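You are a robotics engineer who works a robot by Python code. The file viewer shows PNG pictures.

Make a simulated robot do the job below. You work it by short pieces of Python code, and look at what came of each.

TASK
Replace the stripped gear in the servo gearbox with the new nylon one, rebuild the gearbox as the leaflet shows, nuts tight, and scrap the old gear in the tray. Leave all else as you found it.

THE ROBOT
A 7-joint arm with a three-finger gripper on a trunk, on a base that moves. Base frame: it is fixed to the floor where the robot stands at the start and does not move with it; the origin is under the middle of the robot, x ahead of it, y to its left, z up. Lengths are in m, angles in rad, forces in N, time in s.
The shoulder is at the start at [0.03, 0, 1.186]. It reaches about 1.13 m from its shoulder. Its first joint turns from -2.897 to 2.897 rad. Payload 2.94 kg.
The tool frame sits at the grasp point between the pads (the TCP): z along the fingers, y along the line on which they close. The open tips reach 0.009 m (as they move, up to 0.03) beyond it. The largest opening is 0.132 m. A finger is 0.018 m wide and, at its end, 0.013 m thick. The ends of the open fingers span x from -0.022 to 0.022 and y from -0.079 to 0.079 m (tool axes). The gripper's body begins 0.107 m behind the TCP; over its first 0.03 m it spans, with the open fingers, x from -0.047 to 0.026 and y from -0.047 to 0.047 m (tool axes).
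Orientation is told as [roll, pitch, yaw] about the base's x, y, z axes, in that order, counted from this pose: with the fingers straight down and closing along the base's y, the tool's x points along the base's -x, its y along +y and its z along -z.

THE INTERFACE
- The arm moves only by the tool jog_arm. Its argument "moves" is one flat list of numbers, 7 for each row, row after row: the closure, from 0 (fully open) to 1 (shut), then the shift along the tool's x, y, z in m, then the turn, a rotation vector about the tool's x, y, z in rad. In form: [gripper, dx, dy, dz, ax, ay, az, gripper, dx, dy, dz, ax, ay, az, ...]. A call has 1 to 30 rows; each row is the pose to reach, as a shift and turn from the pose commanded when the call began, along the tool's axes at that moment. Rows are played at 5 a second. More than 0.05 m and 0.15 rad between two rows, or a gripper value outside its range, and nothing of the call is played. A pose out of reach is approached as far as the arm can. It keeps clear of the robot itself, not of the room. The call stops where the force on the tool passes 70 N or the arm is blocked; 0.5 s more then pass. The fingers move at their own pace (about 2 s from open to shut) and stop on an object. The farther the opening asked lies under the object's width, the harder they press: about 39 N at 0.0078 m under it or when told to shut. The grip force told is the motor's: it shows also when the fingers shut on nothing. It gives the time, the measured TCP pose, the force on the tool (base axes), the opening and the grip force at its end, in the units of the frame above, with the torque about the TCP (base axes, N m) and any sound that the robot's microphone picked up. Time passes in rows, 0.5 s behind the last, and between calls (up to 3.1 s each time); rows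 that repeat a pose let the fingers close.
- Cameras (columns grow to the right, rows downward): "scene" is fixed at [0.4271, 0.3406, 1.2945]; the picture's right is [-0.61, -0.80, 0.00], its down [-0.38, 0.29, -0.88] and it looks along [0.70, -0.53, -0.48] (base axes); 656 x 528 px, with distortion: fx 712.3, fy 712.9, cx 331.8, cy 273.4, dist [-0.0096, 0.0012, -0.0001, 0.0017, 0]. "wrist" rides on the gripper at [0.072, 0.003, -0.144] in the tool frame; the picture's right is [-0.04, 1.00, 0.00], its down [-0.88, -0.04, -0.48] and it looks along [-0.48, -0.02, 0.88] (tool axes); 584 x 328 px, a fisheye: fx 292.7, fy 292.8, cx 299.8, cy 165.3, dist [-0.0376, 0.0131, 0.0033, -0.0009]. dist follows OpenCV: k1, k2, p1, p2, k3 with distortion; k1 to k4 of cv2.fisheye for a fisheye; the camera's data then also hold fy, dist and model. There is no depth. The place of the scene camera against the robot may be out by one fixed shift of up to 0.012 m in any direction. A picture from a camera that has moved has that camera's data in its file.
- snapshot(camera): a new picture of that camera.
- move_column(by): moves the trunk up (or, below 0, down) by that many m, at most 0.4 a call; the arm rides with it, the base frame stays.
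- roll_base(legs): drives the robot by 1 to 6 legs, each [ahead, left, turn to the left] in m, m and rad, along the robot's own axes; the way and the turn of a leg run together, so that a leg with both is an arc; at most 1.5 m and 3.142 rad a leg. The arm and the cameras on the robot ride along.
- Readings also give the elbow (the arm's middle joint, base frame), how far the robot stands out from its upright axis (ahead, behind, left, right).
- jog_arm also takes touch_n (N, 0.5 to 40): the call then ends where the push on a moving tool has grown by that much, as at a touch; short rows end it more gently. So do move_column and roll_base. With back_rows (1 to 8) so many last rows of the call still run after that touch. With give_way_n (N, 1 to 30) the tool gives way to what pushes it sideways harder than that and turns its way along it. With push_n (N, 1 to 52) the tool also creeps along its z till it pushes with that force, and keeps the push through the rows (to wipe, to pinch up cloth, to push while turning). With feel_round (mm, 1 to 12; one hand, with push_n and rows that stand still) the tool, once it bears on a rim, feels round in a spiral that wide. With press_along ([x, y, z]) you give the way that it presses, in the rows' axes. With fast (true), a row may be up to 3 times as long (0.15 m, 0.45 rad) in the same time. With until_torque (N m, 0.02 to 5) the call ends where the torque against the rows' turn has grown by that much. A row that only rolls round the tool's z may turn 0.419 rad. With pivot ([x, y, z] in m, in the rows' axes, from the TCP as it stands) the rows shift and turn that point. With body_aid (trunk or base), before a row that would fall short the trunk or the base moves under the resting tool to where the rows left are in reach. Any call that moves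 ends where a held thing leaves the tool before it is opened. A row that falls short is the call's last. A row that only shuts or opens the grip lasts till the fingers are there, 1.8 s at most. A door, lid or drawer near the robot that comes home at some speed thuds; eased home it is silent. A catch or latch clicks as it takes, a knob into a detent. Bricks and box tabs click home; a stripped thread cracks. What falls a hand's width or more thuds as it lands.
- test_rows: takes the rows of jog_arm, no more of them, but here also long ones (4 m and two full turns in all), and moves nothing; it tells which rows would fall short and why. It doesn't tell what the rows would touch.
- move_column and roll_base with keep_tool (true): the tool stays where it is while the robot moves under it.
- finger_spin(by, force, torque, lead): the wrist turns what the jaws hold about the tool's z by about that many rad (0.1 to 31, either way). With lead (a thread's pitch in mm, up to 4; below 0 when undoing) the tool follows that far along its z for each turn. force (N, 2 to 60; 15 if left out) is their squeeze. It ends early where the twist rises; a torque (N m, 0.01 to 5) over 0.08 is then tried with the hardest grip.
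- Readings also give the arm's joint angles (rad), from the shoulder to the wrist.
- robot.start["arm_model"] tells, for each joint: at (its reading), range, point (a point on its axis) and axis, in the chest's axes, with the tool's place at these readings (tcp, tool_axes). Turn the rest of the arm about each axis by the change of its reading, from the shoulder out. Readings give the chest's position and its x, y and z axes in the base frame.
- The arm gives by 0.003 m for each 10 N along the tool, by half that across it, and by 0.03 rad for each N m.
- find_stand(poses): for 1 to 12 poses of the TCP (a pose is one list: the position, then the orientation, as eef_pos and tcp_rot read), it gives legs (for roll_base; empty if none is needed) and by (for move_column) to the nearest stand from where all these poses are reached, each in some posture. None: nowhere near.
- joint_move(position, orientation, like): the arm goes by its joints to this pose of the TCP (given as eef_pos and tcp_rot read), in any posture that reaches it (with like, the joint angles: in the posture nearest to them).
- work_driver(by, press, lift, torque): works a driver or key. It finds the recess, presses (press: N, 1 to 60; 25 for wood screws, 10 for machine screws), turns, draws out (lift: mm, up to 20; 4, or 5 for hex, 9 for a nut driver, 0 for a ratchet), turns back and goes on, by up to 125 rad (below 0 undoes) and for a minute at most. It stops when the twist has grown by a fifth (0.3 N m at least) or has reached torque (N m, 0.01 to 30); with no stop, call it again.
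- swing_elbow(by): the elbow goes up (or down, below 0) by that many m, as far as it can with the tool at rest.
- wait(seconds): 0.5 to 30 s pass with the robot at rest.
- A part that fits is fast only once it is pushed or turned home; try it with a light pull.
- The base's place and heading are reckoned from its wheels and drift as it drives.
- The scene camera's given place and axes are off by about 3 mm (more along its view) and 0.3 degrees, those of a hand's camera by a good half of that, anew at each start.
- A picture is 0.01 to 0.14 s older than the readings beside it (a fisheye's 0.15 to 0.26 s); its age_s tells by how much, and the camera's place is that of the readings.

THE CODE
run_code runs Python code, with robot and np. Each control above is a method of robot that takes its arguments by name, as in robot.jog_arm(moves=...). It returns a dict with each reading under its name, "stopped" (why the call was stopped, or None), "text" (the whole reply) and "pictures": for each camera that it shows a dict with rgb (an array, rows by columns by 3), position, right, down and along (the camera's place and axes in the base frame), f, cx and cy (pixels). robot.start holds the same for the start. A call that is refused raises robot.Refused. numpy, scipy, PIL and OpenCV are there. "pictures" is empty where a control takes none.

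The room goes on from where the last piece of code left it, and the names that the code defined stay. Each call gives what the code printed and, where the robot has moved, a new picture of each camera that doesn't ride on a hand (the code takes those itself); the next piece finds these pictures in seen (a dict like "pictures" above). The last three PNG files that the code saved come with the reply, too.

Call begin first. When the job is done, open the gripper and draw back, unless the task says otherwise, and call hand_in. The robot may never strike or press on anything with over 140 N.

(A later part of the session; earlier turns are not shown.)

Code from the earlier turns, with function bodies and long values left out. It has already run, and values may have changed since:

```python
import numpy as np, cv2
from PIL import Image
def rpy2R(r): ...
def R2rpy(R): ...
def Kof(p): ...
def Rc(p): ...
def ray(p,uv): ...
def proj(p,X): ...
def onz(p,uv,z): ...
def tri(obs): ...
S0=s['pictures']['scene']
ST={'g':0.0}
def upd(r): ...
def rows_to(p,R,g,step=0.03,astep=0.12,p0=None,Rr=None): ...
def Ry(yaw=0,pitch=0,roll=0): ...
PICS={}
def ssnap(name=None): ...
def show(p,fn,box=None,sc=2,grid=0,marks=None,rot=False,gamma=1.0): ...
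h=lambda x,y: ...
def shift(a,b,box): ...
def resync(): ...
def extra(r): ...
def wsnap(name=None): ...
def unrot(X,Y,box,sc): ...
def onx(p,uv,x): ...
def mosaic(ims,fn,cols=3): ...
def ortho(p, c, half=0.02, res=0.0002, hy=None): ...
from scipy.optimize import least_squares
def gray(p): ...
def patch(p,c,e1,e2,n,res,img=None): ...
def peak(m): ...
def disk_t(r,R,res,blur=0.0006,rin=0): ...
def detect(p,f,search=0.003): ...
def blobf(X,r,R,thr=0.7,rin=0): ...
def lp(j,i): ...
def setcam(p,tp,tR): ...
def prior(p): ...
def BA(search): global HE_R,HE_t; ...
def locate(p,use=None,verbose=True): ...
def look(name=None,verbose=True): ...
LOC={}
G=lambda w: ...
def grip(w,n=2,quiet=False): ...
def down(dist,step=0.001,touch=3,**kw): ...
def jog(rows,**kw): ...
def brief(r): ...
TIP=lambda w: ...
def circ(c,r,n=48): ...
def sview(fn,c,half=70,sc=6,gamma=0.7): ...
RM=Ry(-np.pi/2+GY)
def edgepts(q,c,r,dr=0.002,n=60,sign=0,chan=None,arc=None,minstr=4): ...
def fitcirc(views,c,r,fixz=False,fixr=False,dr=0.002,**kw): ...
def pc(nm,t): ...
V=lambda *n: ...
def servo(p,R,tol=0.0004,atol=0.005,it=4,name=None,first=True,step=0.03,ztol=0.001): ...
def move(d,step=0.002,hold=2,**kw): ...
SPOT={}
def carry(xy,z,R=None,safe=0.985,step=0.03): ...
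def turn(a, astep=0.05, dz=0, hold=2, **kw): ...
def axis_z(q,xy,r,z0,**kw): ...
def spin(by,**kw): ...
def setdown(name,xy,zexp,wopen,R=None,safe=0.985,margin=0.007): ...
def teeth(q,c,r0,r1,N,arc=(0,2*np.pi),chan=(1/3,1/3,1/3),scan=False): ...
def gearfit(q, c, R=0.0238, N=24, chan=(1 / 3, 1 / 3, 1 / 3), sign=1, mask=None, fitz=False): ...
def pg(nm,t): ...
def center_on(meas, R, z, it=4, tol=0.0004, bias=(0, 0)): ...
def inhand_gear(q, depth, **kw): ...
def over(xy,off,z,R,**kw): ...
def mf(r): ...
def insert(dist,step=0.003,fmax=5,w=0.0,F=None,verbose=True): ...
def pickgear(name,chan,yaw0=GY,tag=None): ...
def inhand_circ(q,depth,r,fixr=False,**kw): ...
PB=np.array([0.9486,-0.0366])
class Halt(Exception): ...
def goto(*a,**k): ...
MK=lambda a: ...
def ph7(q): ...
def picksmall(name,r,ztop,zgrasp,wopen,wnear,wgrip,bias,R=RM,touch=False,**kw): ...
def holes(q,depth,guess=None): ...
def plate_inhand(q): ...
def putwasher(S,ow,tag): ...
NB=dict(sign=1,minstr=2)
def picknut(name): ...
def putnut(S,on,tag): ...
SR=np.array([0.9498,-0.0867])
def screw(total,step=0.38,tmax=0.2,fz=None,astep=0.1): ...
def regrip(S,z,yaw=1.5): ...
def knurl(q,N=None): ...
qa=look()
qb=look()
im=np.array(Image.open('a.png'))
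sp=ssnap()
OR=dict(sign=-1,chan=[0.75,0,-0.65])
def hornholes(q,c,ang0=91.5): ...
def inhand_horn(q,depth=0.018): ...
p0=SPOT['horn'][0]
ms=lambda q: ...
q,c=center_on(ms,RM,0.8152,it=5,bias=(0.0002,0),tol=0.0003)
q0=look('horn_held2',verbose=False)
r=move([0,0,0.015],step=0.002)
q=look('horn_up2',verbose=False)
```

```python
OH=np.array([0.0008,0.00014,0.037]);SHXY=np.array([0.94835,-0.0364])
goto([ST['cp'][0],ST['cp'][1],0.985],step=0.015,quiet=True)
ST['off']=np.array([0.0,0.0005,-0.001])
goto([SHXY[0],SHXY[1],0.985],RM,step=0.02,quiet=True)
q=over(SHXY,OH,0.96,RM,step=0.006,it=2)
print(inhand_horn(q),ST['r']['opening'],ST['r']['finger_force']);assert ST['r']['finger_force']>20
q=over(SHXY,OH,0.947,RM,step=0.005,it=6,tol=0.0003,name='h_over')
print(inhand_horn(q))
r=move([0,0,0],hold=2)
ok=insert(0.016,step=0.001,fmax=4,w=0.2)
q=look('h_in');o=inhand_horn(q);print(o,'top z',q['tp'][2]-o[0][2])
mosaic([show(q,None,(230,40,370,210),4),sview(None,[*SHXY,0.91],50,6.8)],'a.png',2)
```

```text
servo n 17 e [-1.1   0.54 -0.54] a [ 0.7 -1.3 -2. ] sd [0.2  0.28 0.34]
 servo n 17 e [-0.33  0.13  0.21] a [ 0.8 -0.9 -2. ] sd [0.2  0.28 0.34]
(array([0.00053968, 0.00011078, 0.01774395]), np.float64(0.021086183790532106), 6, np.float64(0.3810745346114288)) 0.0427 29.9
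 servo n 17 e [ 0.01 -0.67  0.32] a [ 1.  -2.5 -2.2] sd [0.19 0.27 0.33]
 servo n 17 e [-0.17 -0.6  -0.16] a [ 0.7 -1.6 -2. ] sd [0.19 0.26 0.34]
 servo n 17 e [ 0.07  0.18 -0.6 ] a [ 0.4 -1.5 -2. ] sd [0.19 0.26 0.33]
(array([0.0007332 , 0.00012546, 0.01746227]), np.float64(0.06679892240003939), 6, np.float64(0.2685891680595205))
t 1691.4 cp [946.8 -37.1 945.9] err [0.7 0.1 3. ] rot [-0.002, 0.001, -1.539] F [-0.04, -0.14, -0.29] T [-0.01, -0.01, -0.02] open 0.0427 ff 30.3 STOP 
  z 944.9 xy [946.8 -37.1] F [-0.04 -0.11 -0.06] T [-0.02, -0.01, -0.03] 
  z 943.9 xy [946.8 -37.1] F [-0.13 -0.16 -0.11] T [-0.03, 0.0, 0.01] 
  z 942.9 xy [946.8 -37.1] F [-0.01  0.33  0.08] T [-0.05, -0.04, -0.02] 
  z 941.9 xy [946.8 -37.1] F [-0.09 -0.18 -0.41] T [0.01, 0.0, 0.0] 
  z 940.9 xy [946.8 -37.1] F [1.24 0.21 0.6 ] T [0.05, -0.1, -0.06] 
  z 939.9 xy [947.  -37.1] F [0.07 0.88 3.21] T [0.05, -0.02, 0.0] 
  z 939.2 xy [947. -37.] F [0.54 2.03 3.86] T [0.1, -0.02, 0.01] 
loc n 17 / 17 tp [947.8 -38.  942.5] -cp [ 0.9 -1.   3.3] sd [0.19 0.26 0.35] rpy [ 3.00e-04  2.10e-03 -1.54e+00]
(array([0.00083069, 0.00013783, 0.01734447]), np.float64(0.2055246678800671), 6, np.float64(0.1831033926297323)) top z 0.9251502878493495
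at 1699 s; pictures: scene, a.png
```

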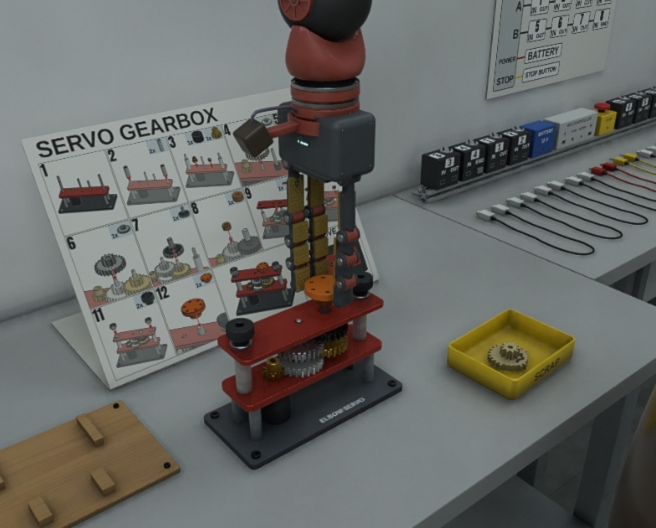

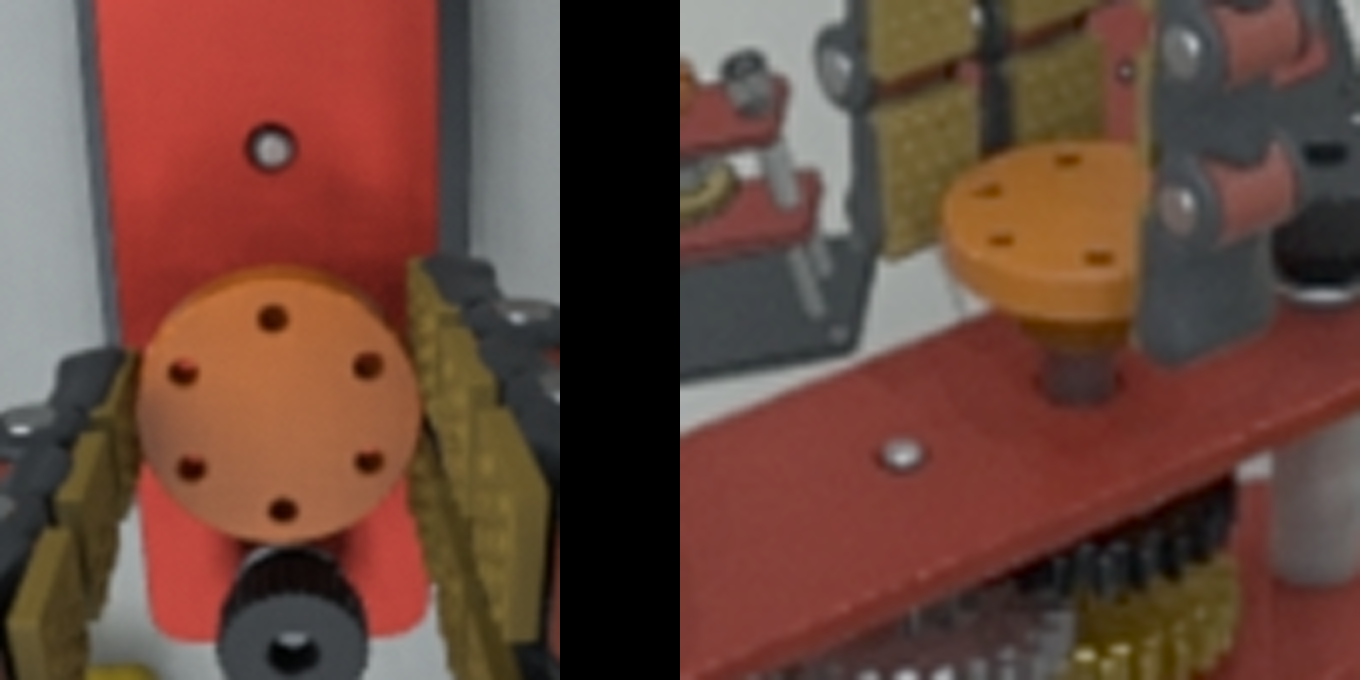

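```python
r=move([0.0001,0.0006,0.0003],hold=3)
q=look();o=inhand_horn(q);print(o,'top z',q['tp'][2]-o[0][2])
ok=insert(0.012,step=0.001,fmax=6,w=0.2)
q=look('h_in');o=inhand_horn(q);print(o,'top z',q['tp'][2]-o[0][2])
mosaic([show(q,None,(230,40,370,210),4),sview(None,[*SHXY,0.91],50,6.8)],'a.png',2)
```

```text
t 1699.8 cp [947.1 -36.4 939.5] err [ 0.9 -1.7  3.6] rot [0.0, 0.003, -1.54] F [0.74, 2.47, 3.36] T [0.11, -0.01, 0.0] open 0.0427 ff 30.5 STOP 
loc n 17 / 17 tp [947.9 -38.  942.4] -cp [ 0.9 -1.6  2.9] sd [0.19 0.26 0.35] rpy [ 3.0000e-04  2.7000e-03 -1.5403e+00]
(array([0.00080717, 0.00013524, 0.01741069]), np.float64(0.16470897839125198), 6, np.float64(0.18291727553568649)) top z 0.9249727217976245
  z 938.8 xy [947.1 -36.1] F [-0.25  1.28  1.13] T [0.07, 0.03, 0.01] 
  z 937.8 xy [947.1 -36. ] F [ 1.18 -1.12  0.57] T [-0.06, -0.04, 0.04] 
  z 936.8 xy [947.3 -36.1] F [-0.23 -1.2  -0.34] T [-0.01, 0.0, -0.01] 
  z 935.8 xy [947.3 -36.2] F [ 0.93 -1.18  0.24] T [-0.06, -0.01, 0.01] 
  z 934.8 xy [947.4 -36.4] F [-0.19 -0.91 -0.05] T [-0.04, 0.01, 0.01] 
  z 933.8 xy [947.4 -36.5] F [ 0.25 -0.07 -0.24] T [0.02, 0.02, 0.01] 
  z 932.8 xy [947.4 -36.5] F [ 0.12  0.04 -0.65] T [-0.04, -0.06, -0.02] 
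  z 931.8 xy [947.4 -36.5] F [ 0.36 -0.51  0.07] T [0.02, -0.05, 0.0] 
  z 930.8 xy [947.4 -36.5] F [-0.01  0.25  0.31] T [0.01, -0.01, 0.02] 
  z 929.8 xy [947.4 -36.5] F [-0.64  0.33  1.86] T [0.03, 0.01, 0.01] 
  >> heard: snap
  z 929.1 xy [947.4 -36.5] F [ 0.49 -0.69  5.25] T [-0.03, -0.01, 0.02] 
  z 928.4 xy [947.4 -36.5] F [-0.56  0.47  6.45] T [0.02, 0.06, -0.03] 
loc n 15 / 15 tp [948.2 -37.4 933. ] -cp [ 0.8 -0.9  4.6] sd [0.21 0.27 0.39] rpy [ 0.003   0.0049 -1.54  ]
(array([0.00099395, 0.00015329, 0.01710721]), np.float64(-0.009662539540851126), 6, np.float64(0.1589276306124816)) top z 0.9159241936109125
at 1712 s; pictures: scene, a.png
```

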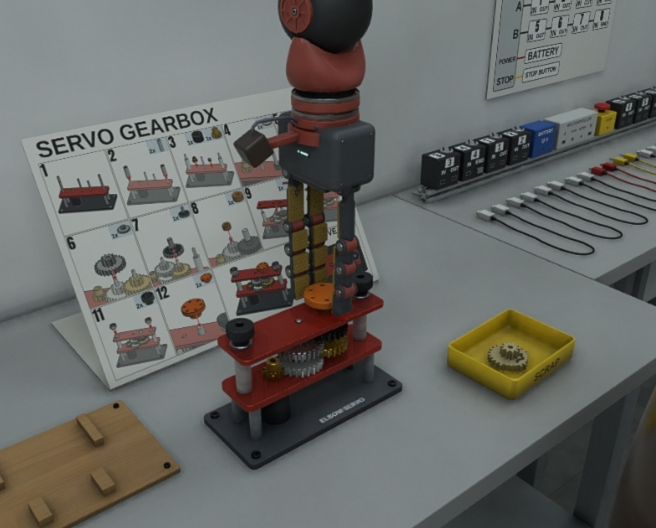

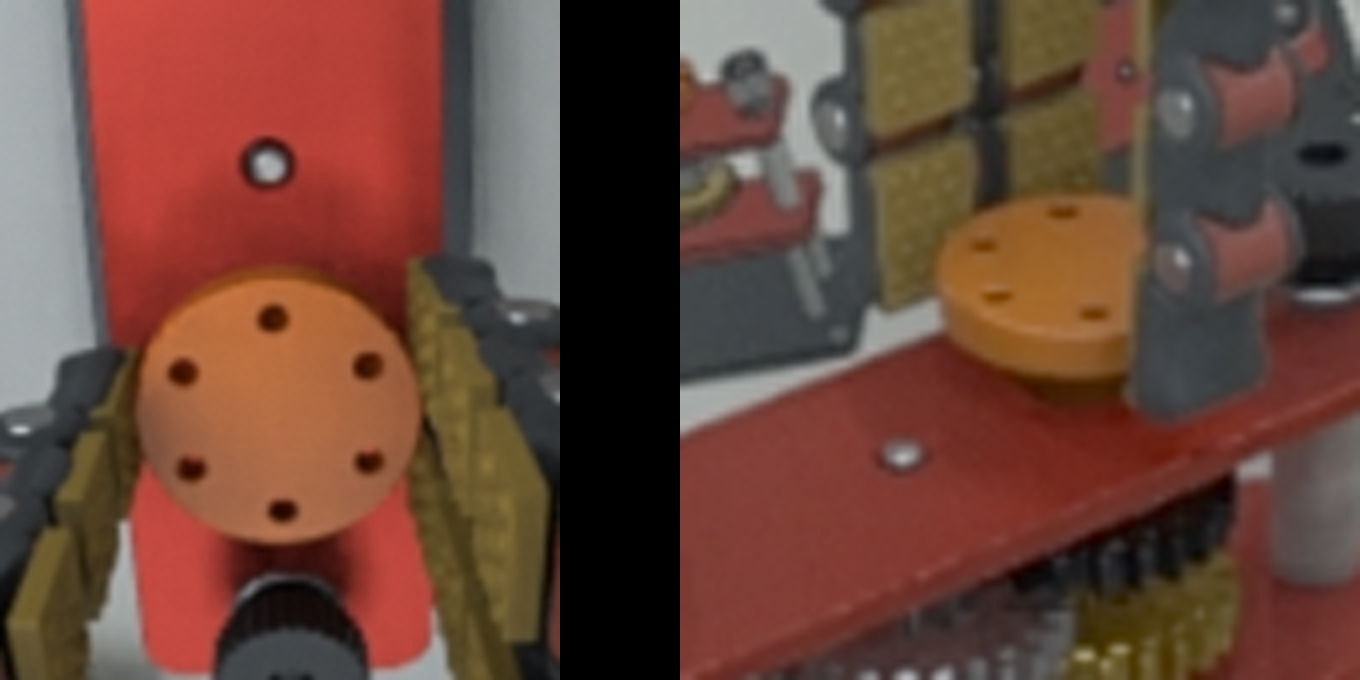

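```python
z0=ST['cp'][2]
r=move([0,0,0.002],hold=3)
for i in range(8):
    r=move([0,0,0.0006],hold=4)
    if mf(r)[2]<-3.0: break
q=look();o=inhand_horn(q);print('top z',q['tp'][2]-o[0][2])
r=goto([ST['cp'][0],ST['cp'][1],z0+0.0005],step=0.001,hold=3)
q=look();o=inhand_horn(q);print('top z',q['tp'][2]-o[0][2])
r=move([0,0,0.001],hold=2)
grip(0.046,quiet=True);grip(0.06)
move([0,0,0.05],step=0.006,quiet=True)
grip(0.132,quiet=True)
goto([0.90,-0.01,1.0],Ry(0),astep=0.14,quiet=True)
goto([0.85,-0.01,0.96],Ry(0,-0.75),quiet=True)
goto([0.865,-0.01,0.875],Ry(0,-0.85),hold=2,quiet=True)
q=look('final_side')
mosaic([show(k,None,(180,80,420,240),3.8,rot=True,gamma=0.7) for k in (PICS['s1'],q)],'a.png',2)
```

```text
t 1713.5 cp [947.4 -36.5 930.4] err [0.5 0.4 2.9] rot [0.004, 0.008, -1.539] F [-0.79, 1.41, 2.57] T [0.08, -0.04, -0.01] open 0.0427 ff 30.0 STOP 
t 1714.6 cp [947.4 -36.5 931. ] err [0.5 0.4 2.3] rot [0.004, 0.008, -1.539] F [0.13, 2.17, 2.09] T [0.09, 0.0, 0.05] open 0.0427 ff 29.9 STOP 
t 1715.7 cp [947.4 -36.5 931.6] err [0.6 0.6 1.8] rot [0.002, 0.006, -1.538] F [-0.29, 0.97, -0.15] T [0.03, 0.02, 0.02] open 0.0427 ff 30.4 STOP 
t 1716.8 cp [947.4 -36.5 932.2] err [0.7 0.6 1.2] rot [0.002, 0.006, -1.538] F [-0.83, 0.34, -0.82] T [-0.02, -0.01, 0.01] open 0.0427 ff 30.3 STOP 
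t 1717.9 cp [947.4 -36.5 932.8] err [ 0.6 -0.9  1.1] rot [0.003, 0.007, -1.539] F [-0.12, 1.56, -2.3] T [0.06, 0.02, 0.01] open 0.0427 ff 30.6 STOP 
t 1719.0 cp [947.4 -36.5 933.4] err [ 0.6 -0.8  0.6] rot [0.002, 0.005, -1.537] F [-0.46, 0.94, -3.81] T [0.01, 0.04, 0.0] open 0.0427 ff 30.2 STOP 
loc n 15 / 15 tp [948.1 -37.6 933.8] -cp [ 0.7 -1.1  0.4] sd [0.21 0.27 0.36] rpy [ 1.4000e-03  4.1000e-03 -1.5396e+00]
top z 0.916747078500726
t 1720.7 cp [947.4 -36.5 928.9] err [ 0.4 -0.4  5.4] rot [0.004, 0.005, -1.537] F [-0.53, 0.16, 5.61] T [-0.05, 0.05, -0.01] open 0.0427 ff 30.3 STOP 
loc n 15 / 15 tp [948.2 -37.4 933. ] -cp [ 0.8 -0.9  4.1] sd [0.21 0.27 0.39] rpy [ 0.0037  0.0037 -1.5395]
top z 0.915928760648137
t 1721.4 cp [947.4 -36.5 929.9] err [0.6 0.1 4.4] rot [0.001, 0.002, -1.539] F [-0.81, -1.22, 3.98] T [-0.12, 0.05, -0.02] open 0.0427 ff 30.0 STOP 
t 1724.5 cp [947.4 -36.5 929.9] err [0.7 0.4 3.6] rot [-0.001, -0.001, -1.54] F [0.04, 0.08, -0.06] T [-0.04, -0.05, 0.01] open 0.0598 ff 0.0 STOP 
loc n 19 / 19 tp [866.6 -10.9 876.8] -cp [ 1.6 -0.9  1.8] sd [0.24 0.39 0.34] rpy [ 0.003  -0.8542 -0.0015]
at 1735 s; pictures: scene, a.png
```

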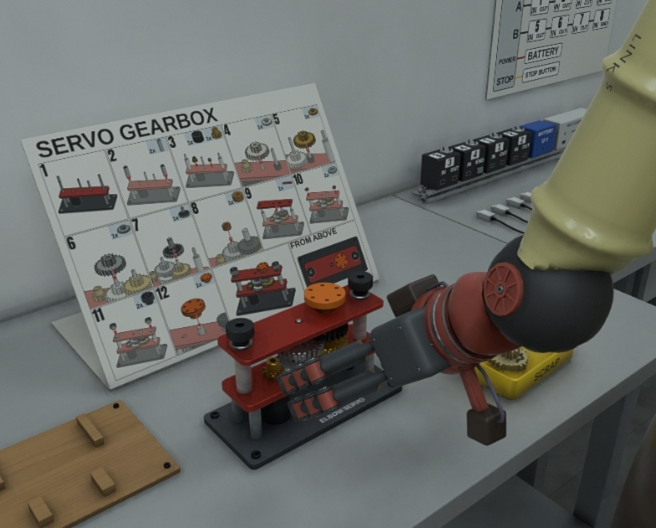

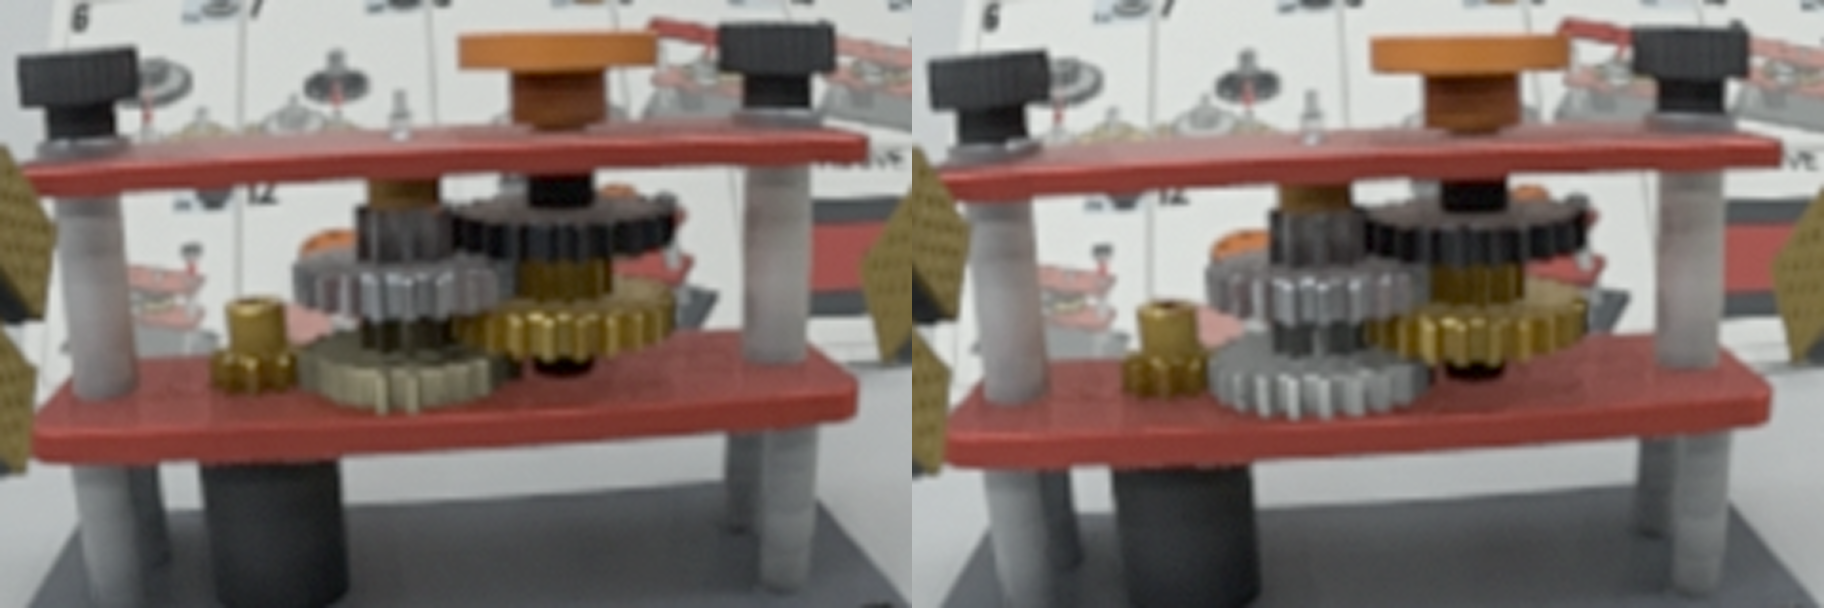

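```python
goto([0.85,-0.01,0.96],Ry(0,-0.75),quiet=True)
goto([0.83,-0.10,1.06],Ry(0),quiet=True)
goto([0.80,-0.38,1.12],Ry(0),hold=2)
sp=ssnap()
d=np.abs(sp['rgb'].astype(int)-S0['rgb'].astype(int)).max(2)
mosaic([sp['rgb'],np.dstack([np.clip(d*4,0,255).astype(np.uint8)]*3)],'a.png',2)
for nm,bx in [('nutL',(224,314,256,340)),('nutR',(346,268,375,292)),('horn',(302,280,348,310)),('tray',(445,305,500,350))]: print(nm,shift(S0,sp,bx))
show(sp,'b.png',(190,250,590,480),3.5,gamma=0.8)
```

```text
t 1742.8 cp [ 800. -380. 1120.] err [-1.5 -0.8  1.6] rot [0.005, -0.005, 0.001] F [-0.1, -0.45, -0.05] T [-0.01, 0.02, -0.02] open 0.1314 ff 0.0 STOP 
nutL [-0.03  0.09]
nutR [-0.01  0.11]
horn [0.07 0.1 ]
tray [ 0.13 -0.12]
at 1743 s; pictures: scene, a.png, b.png
```

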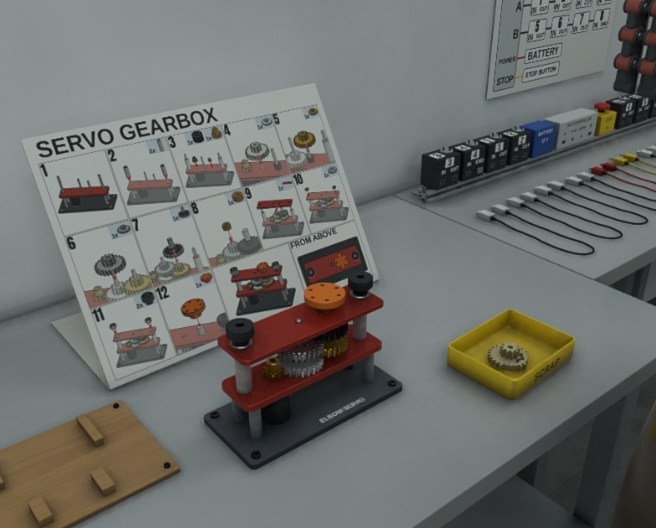

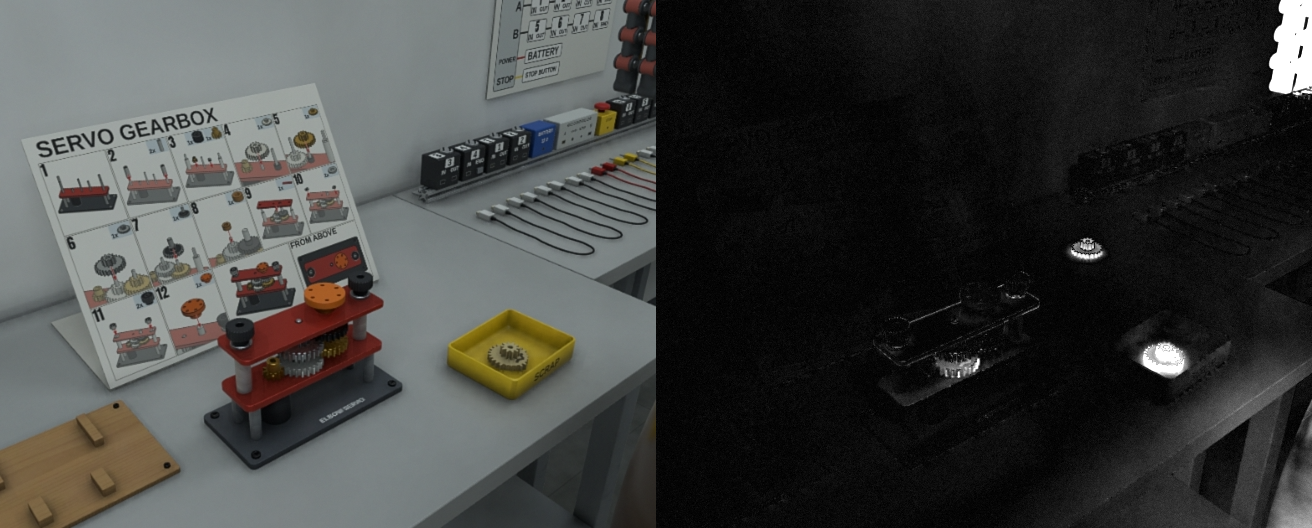

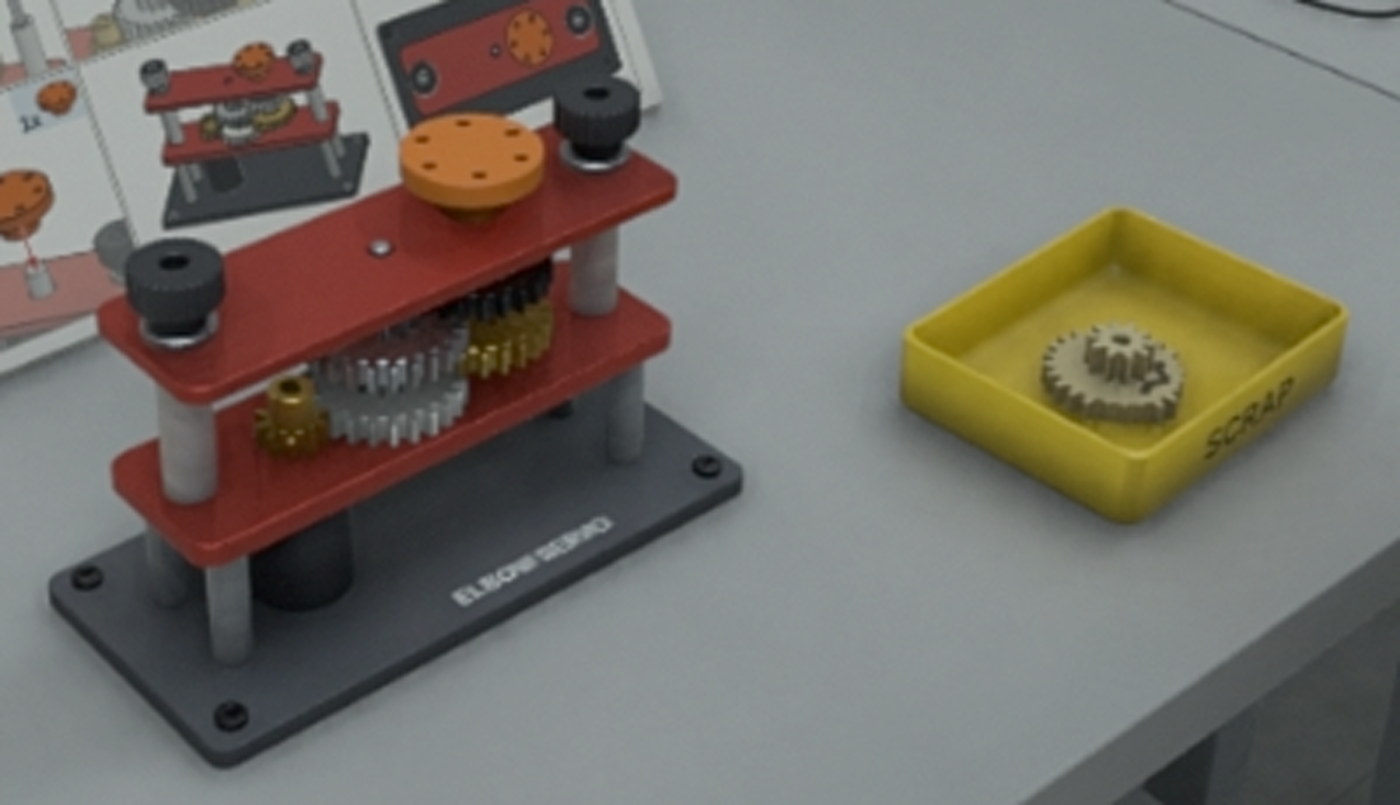

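Request:
hand_in()

```text
Handed in.
```

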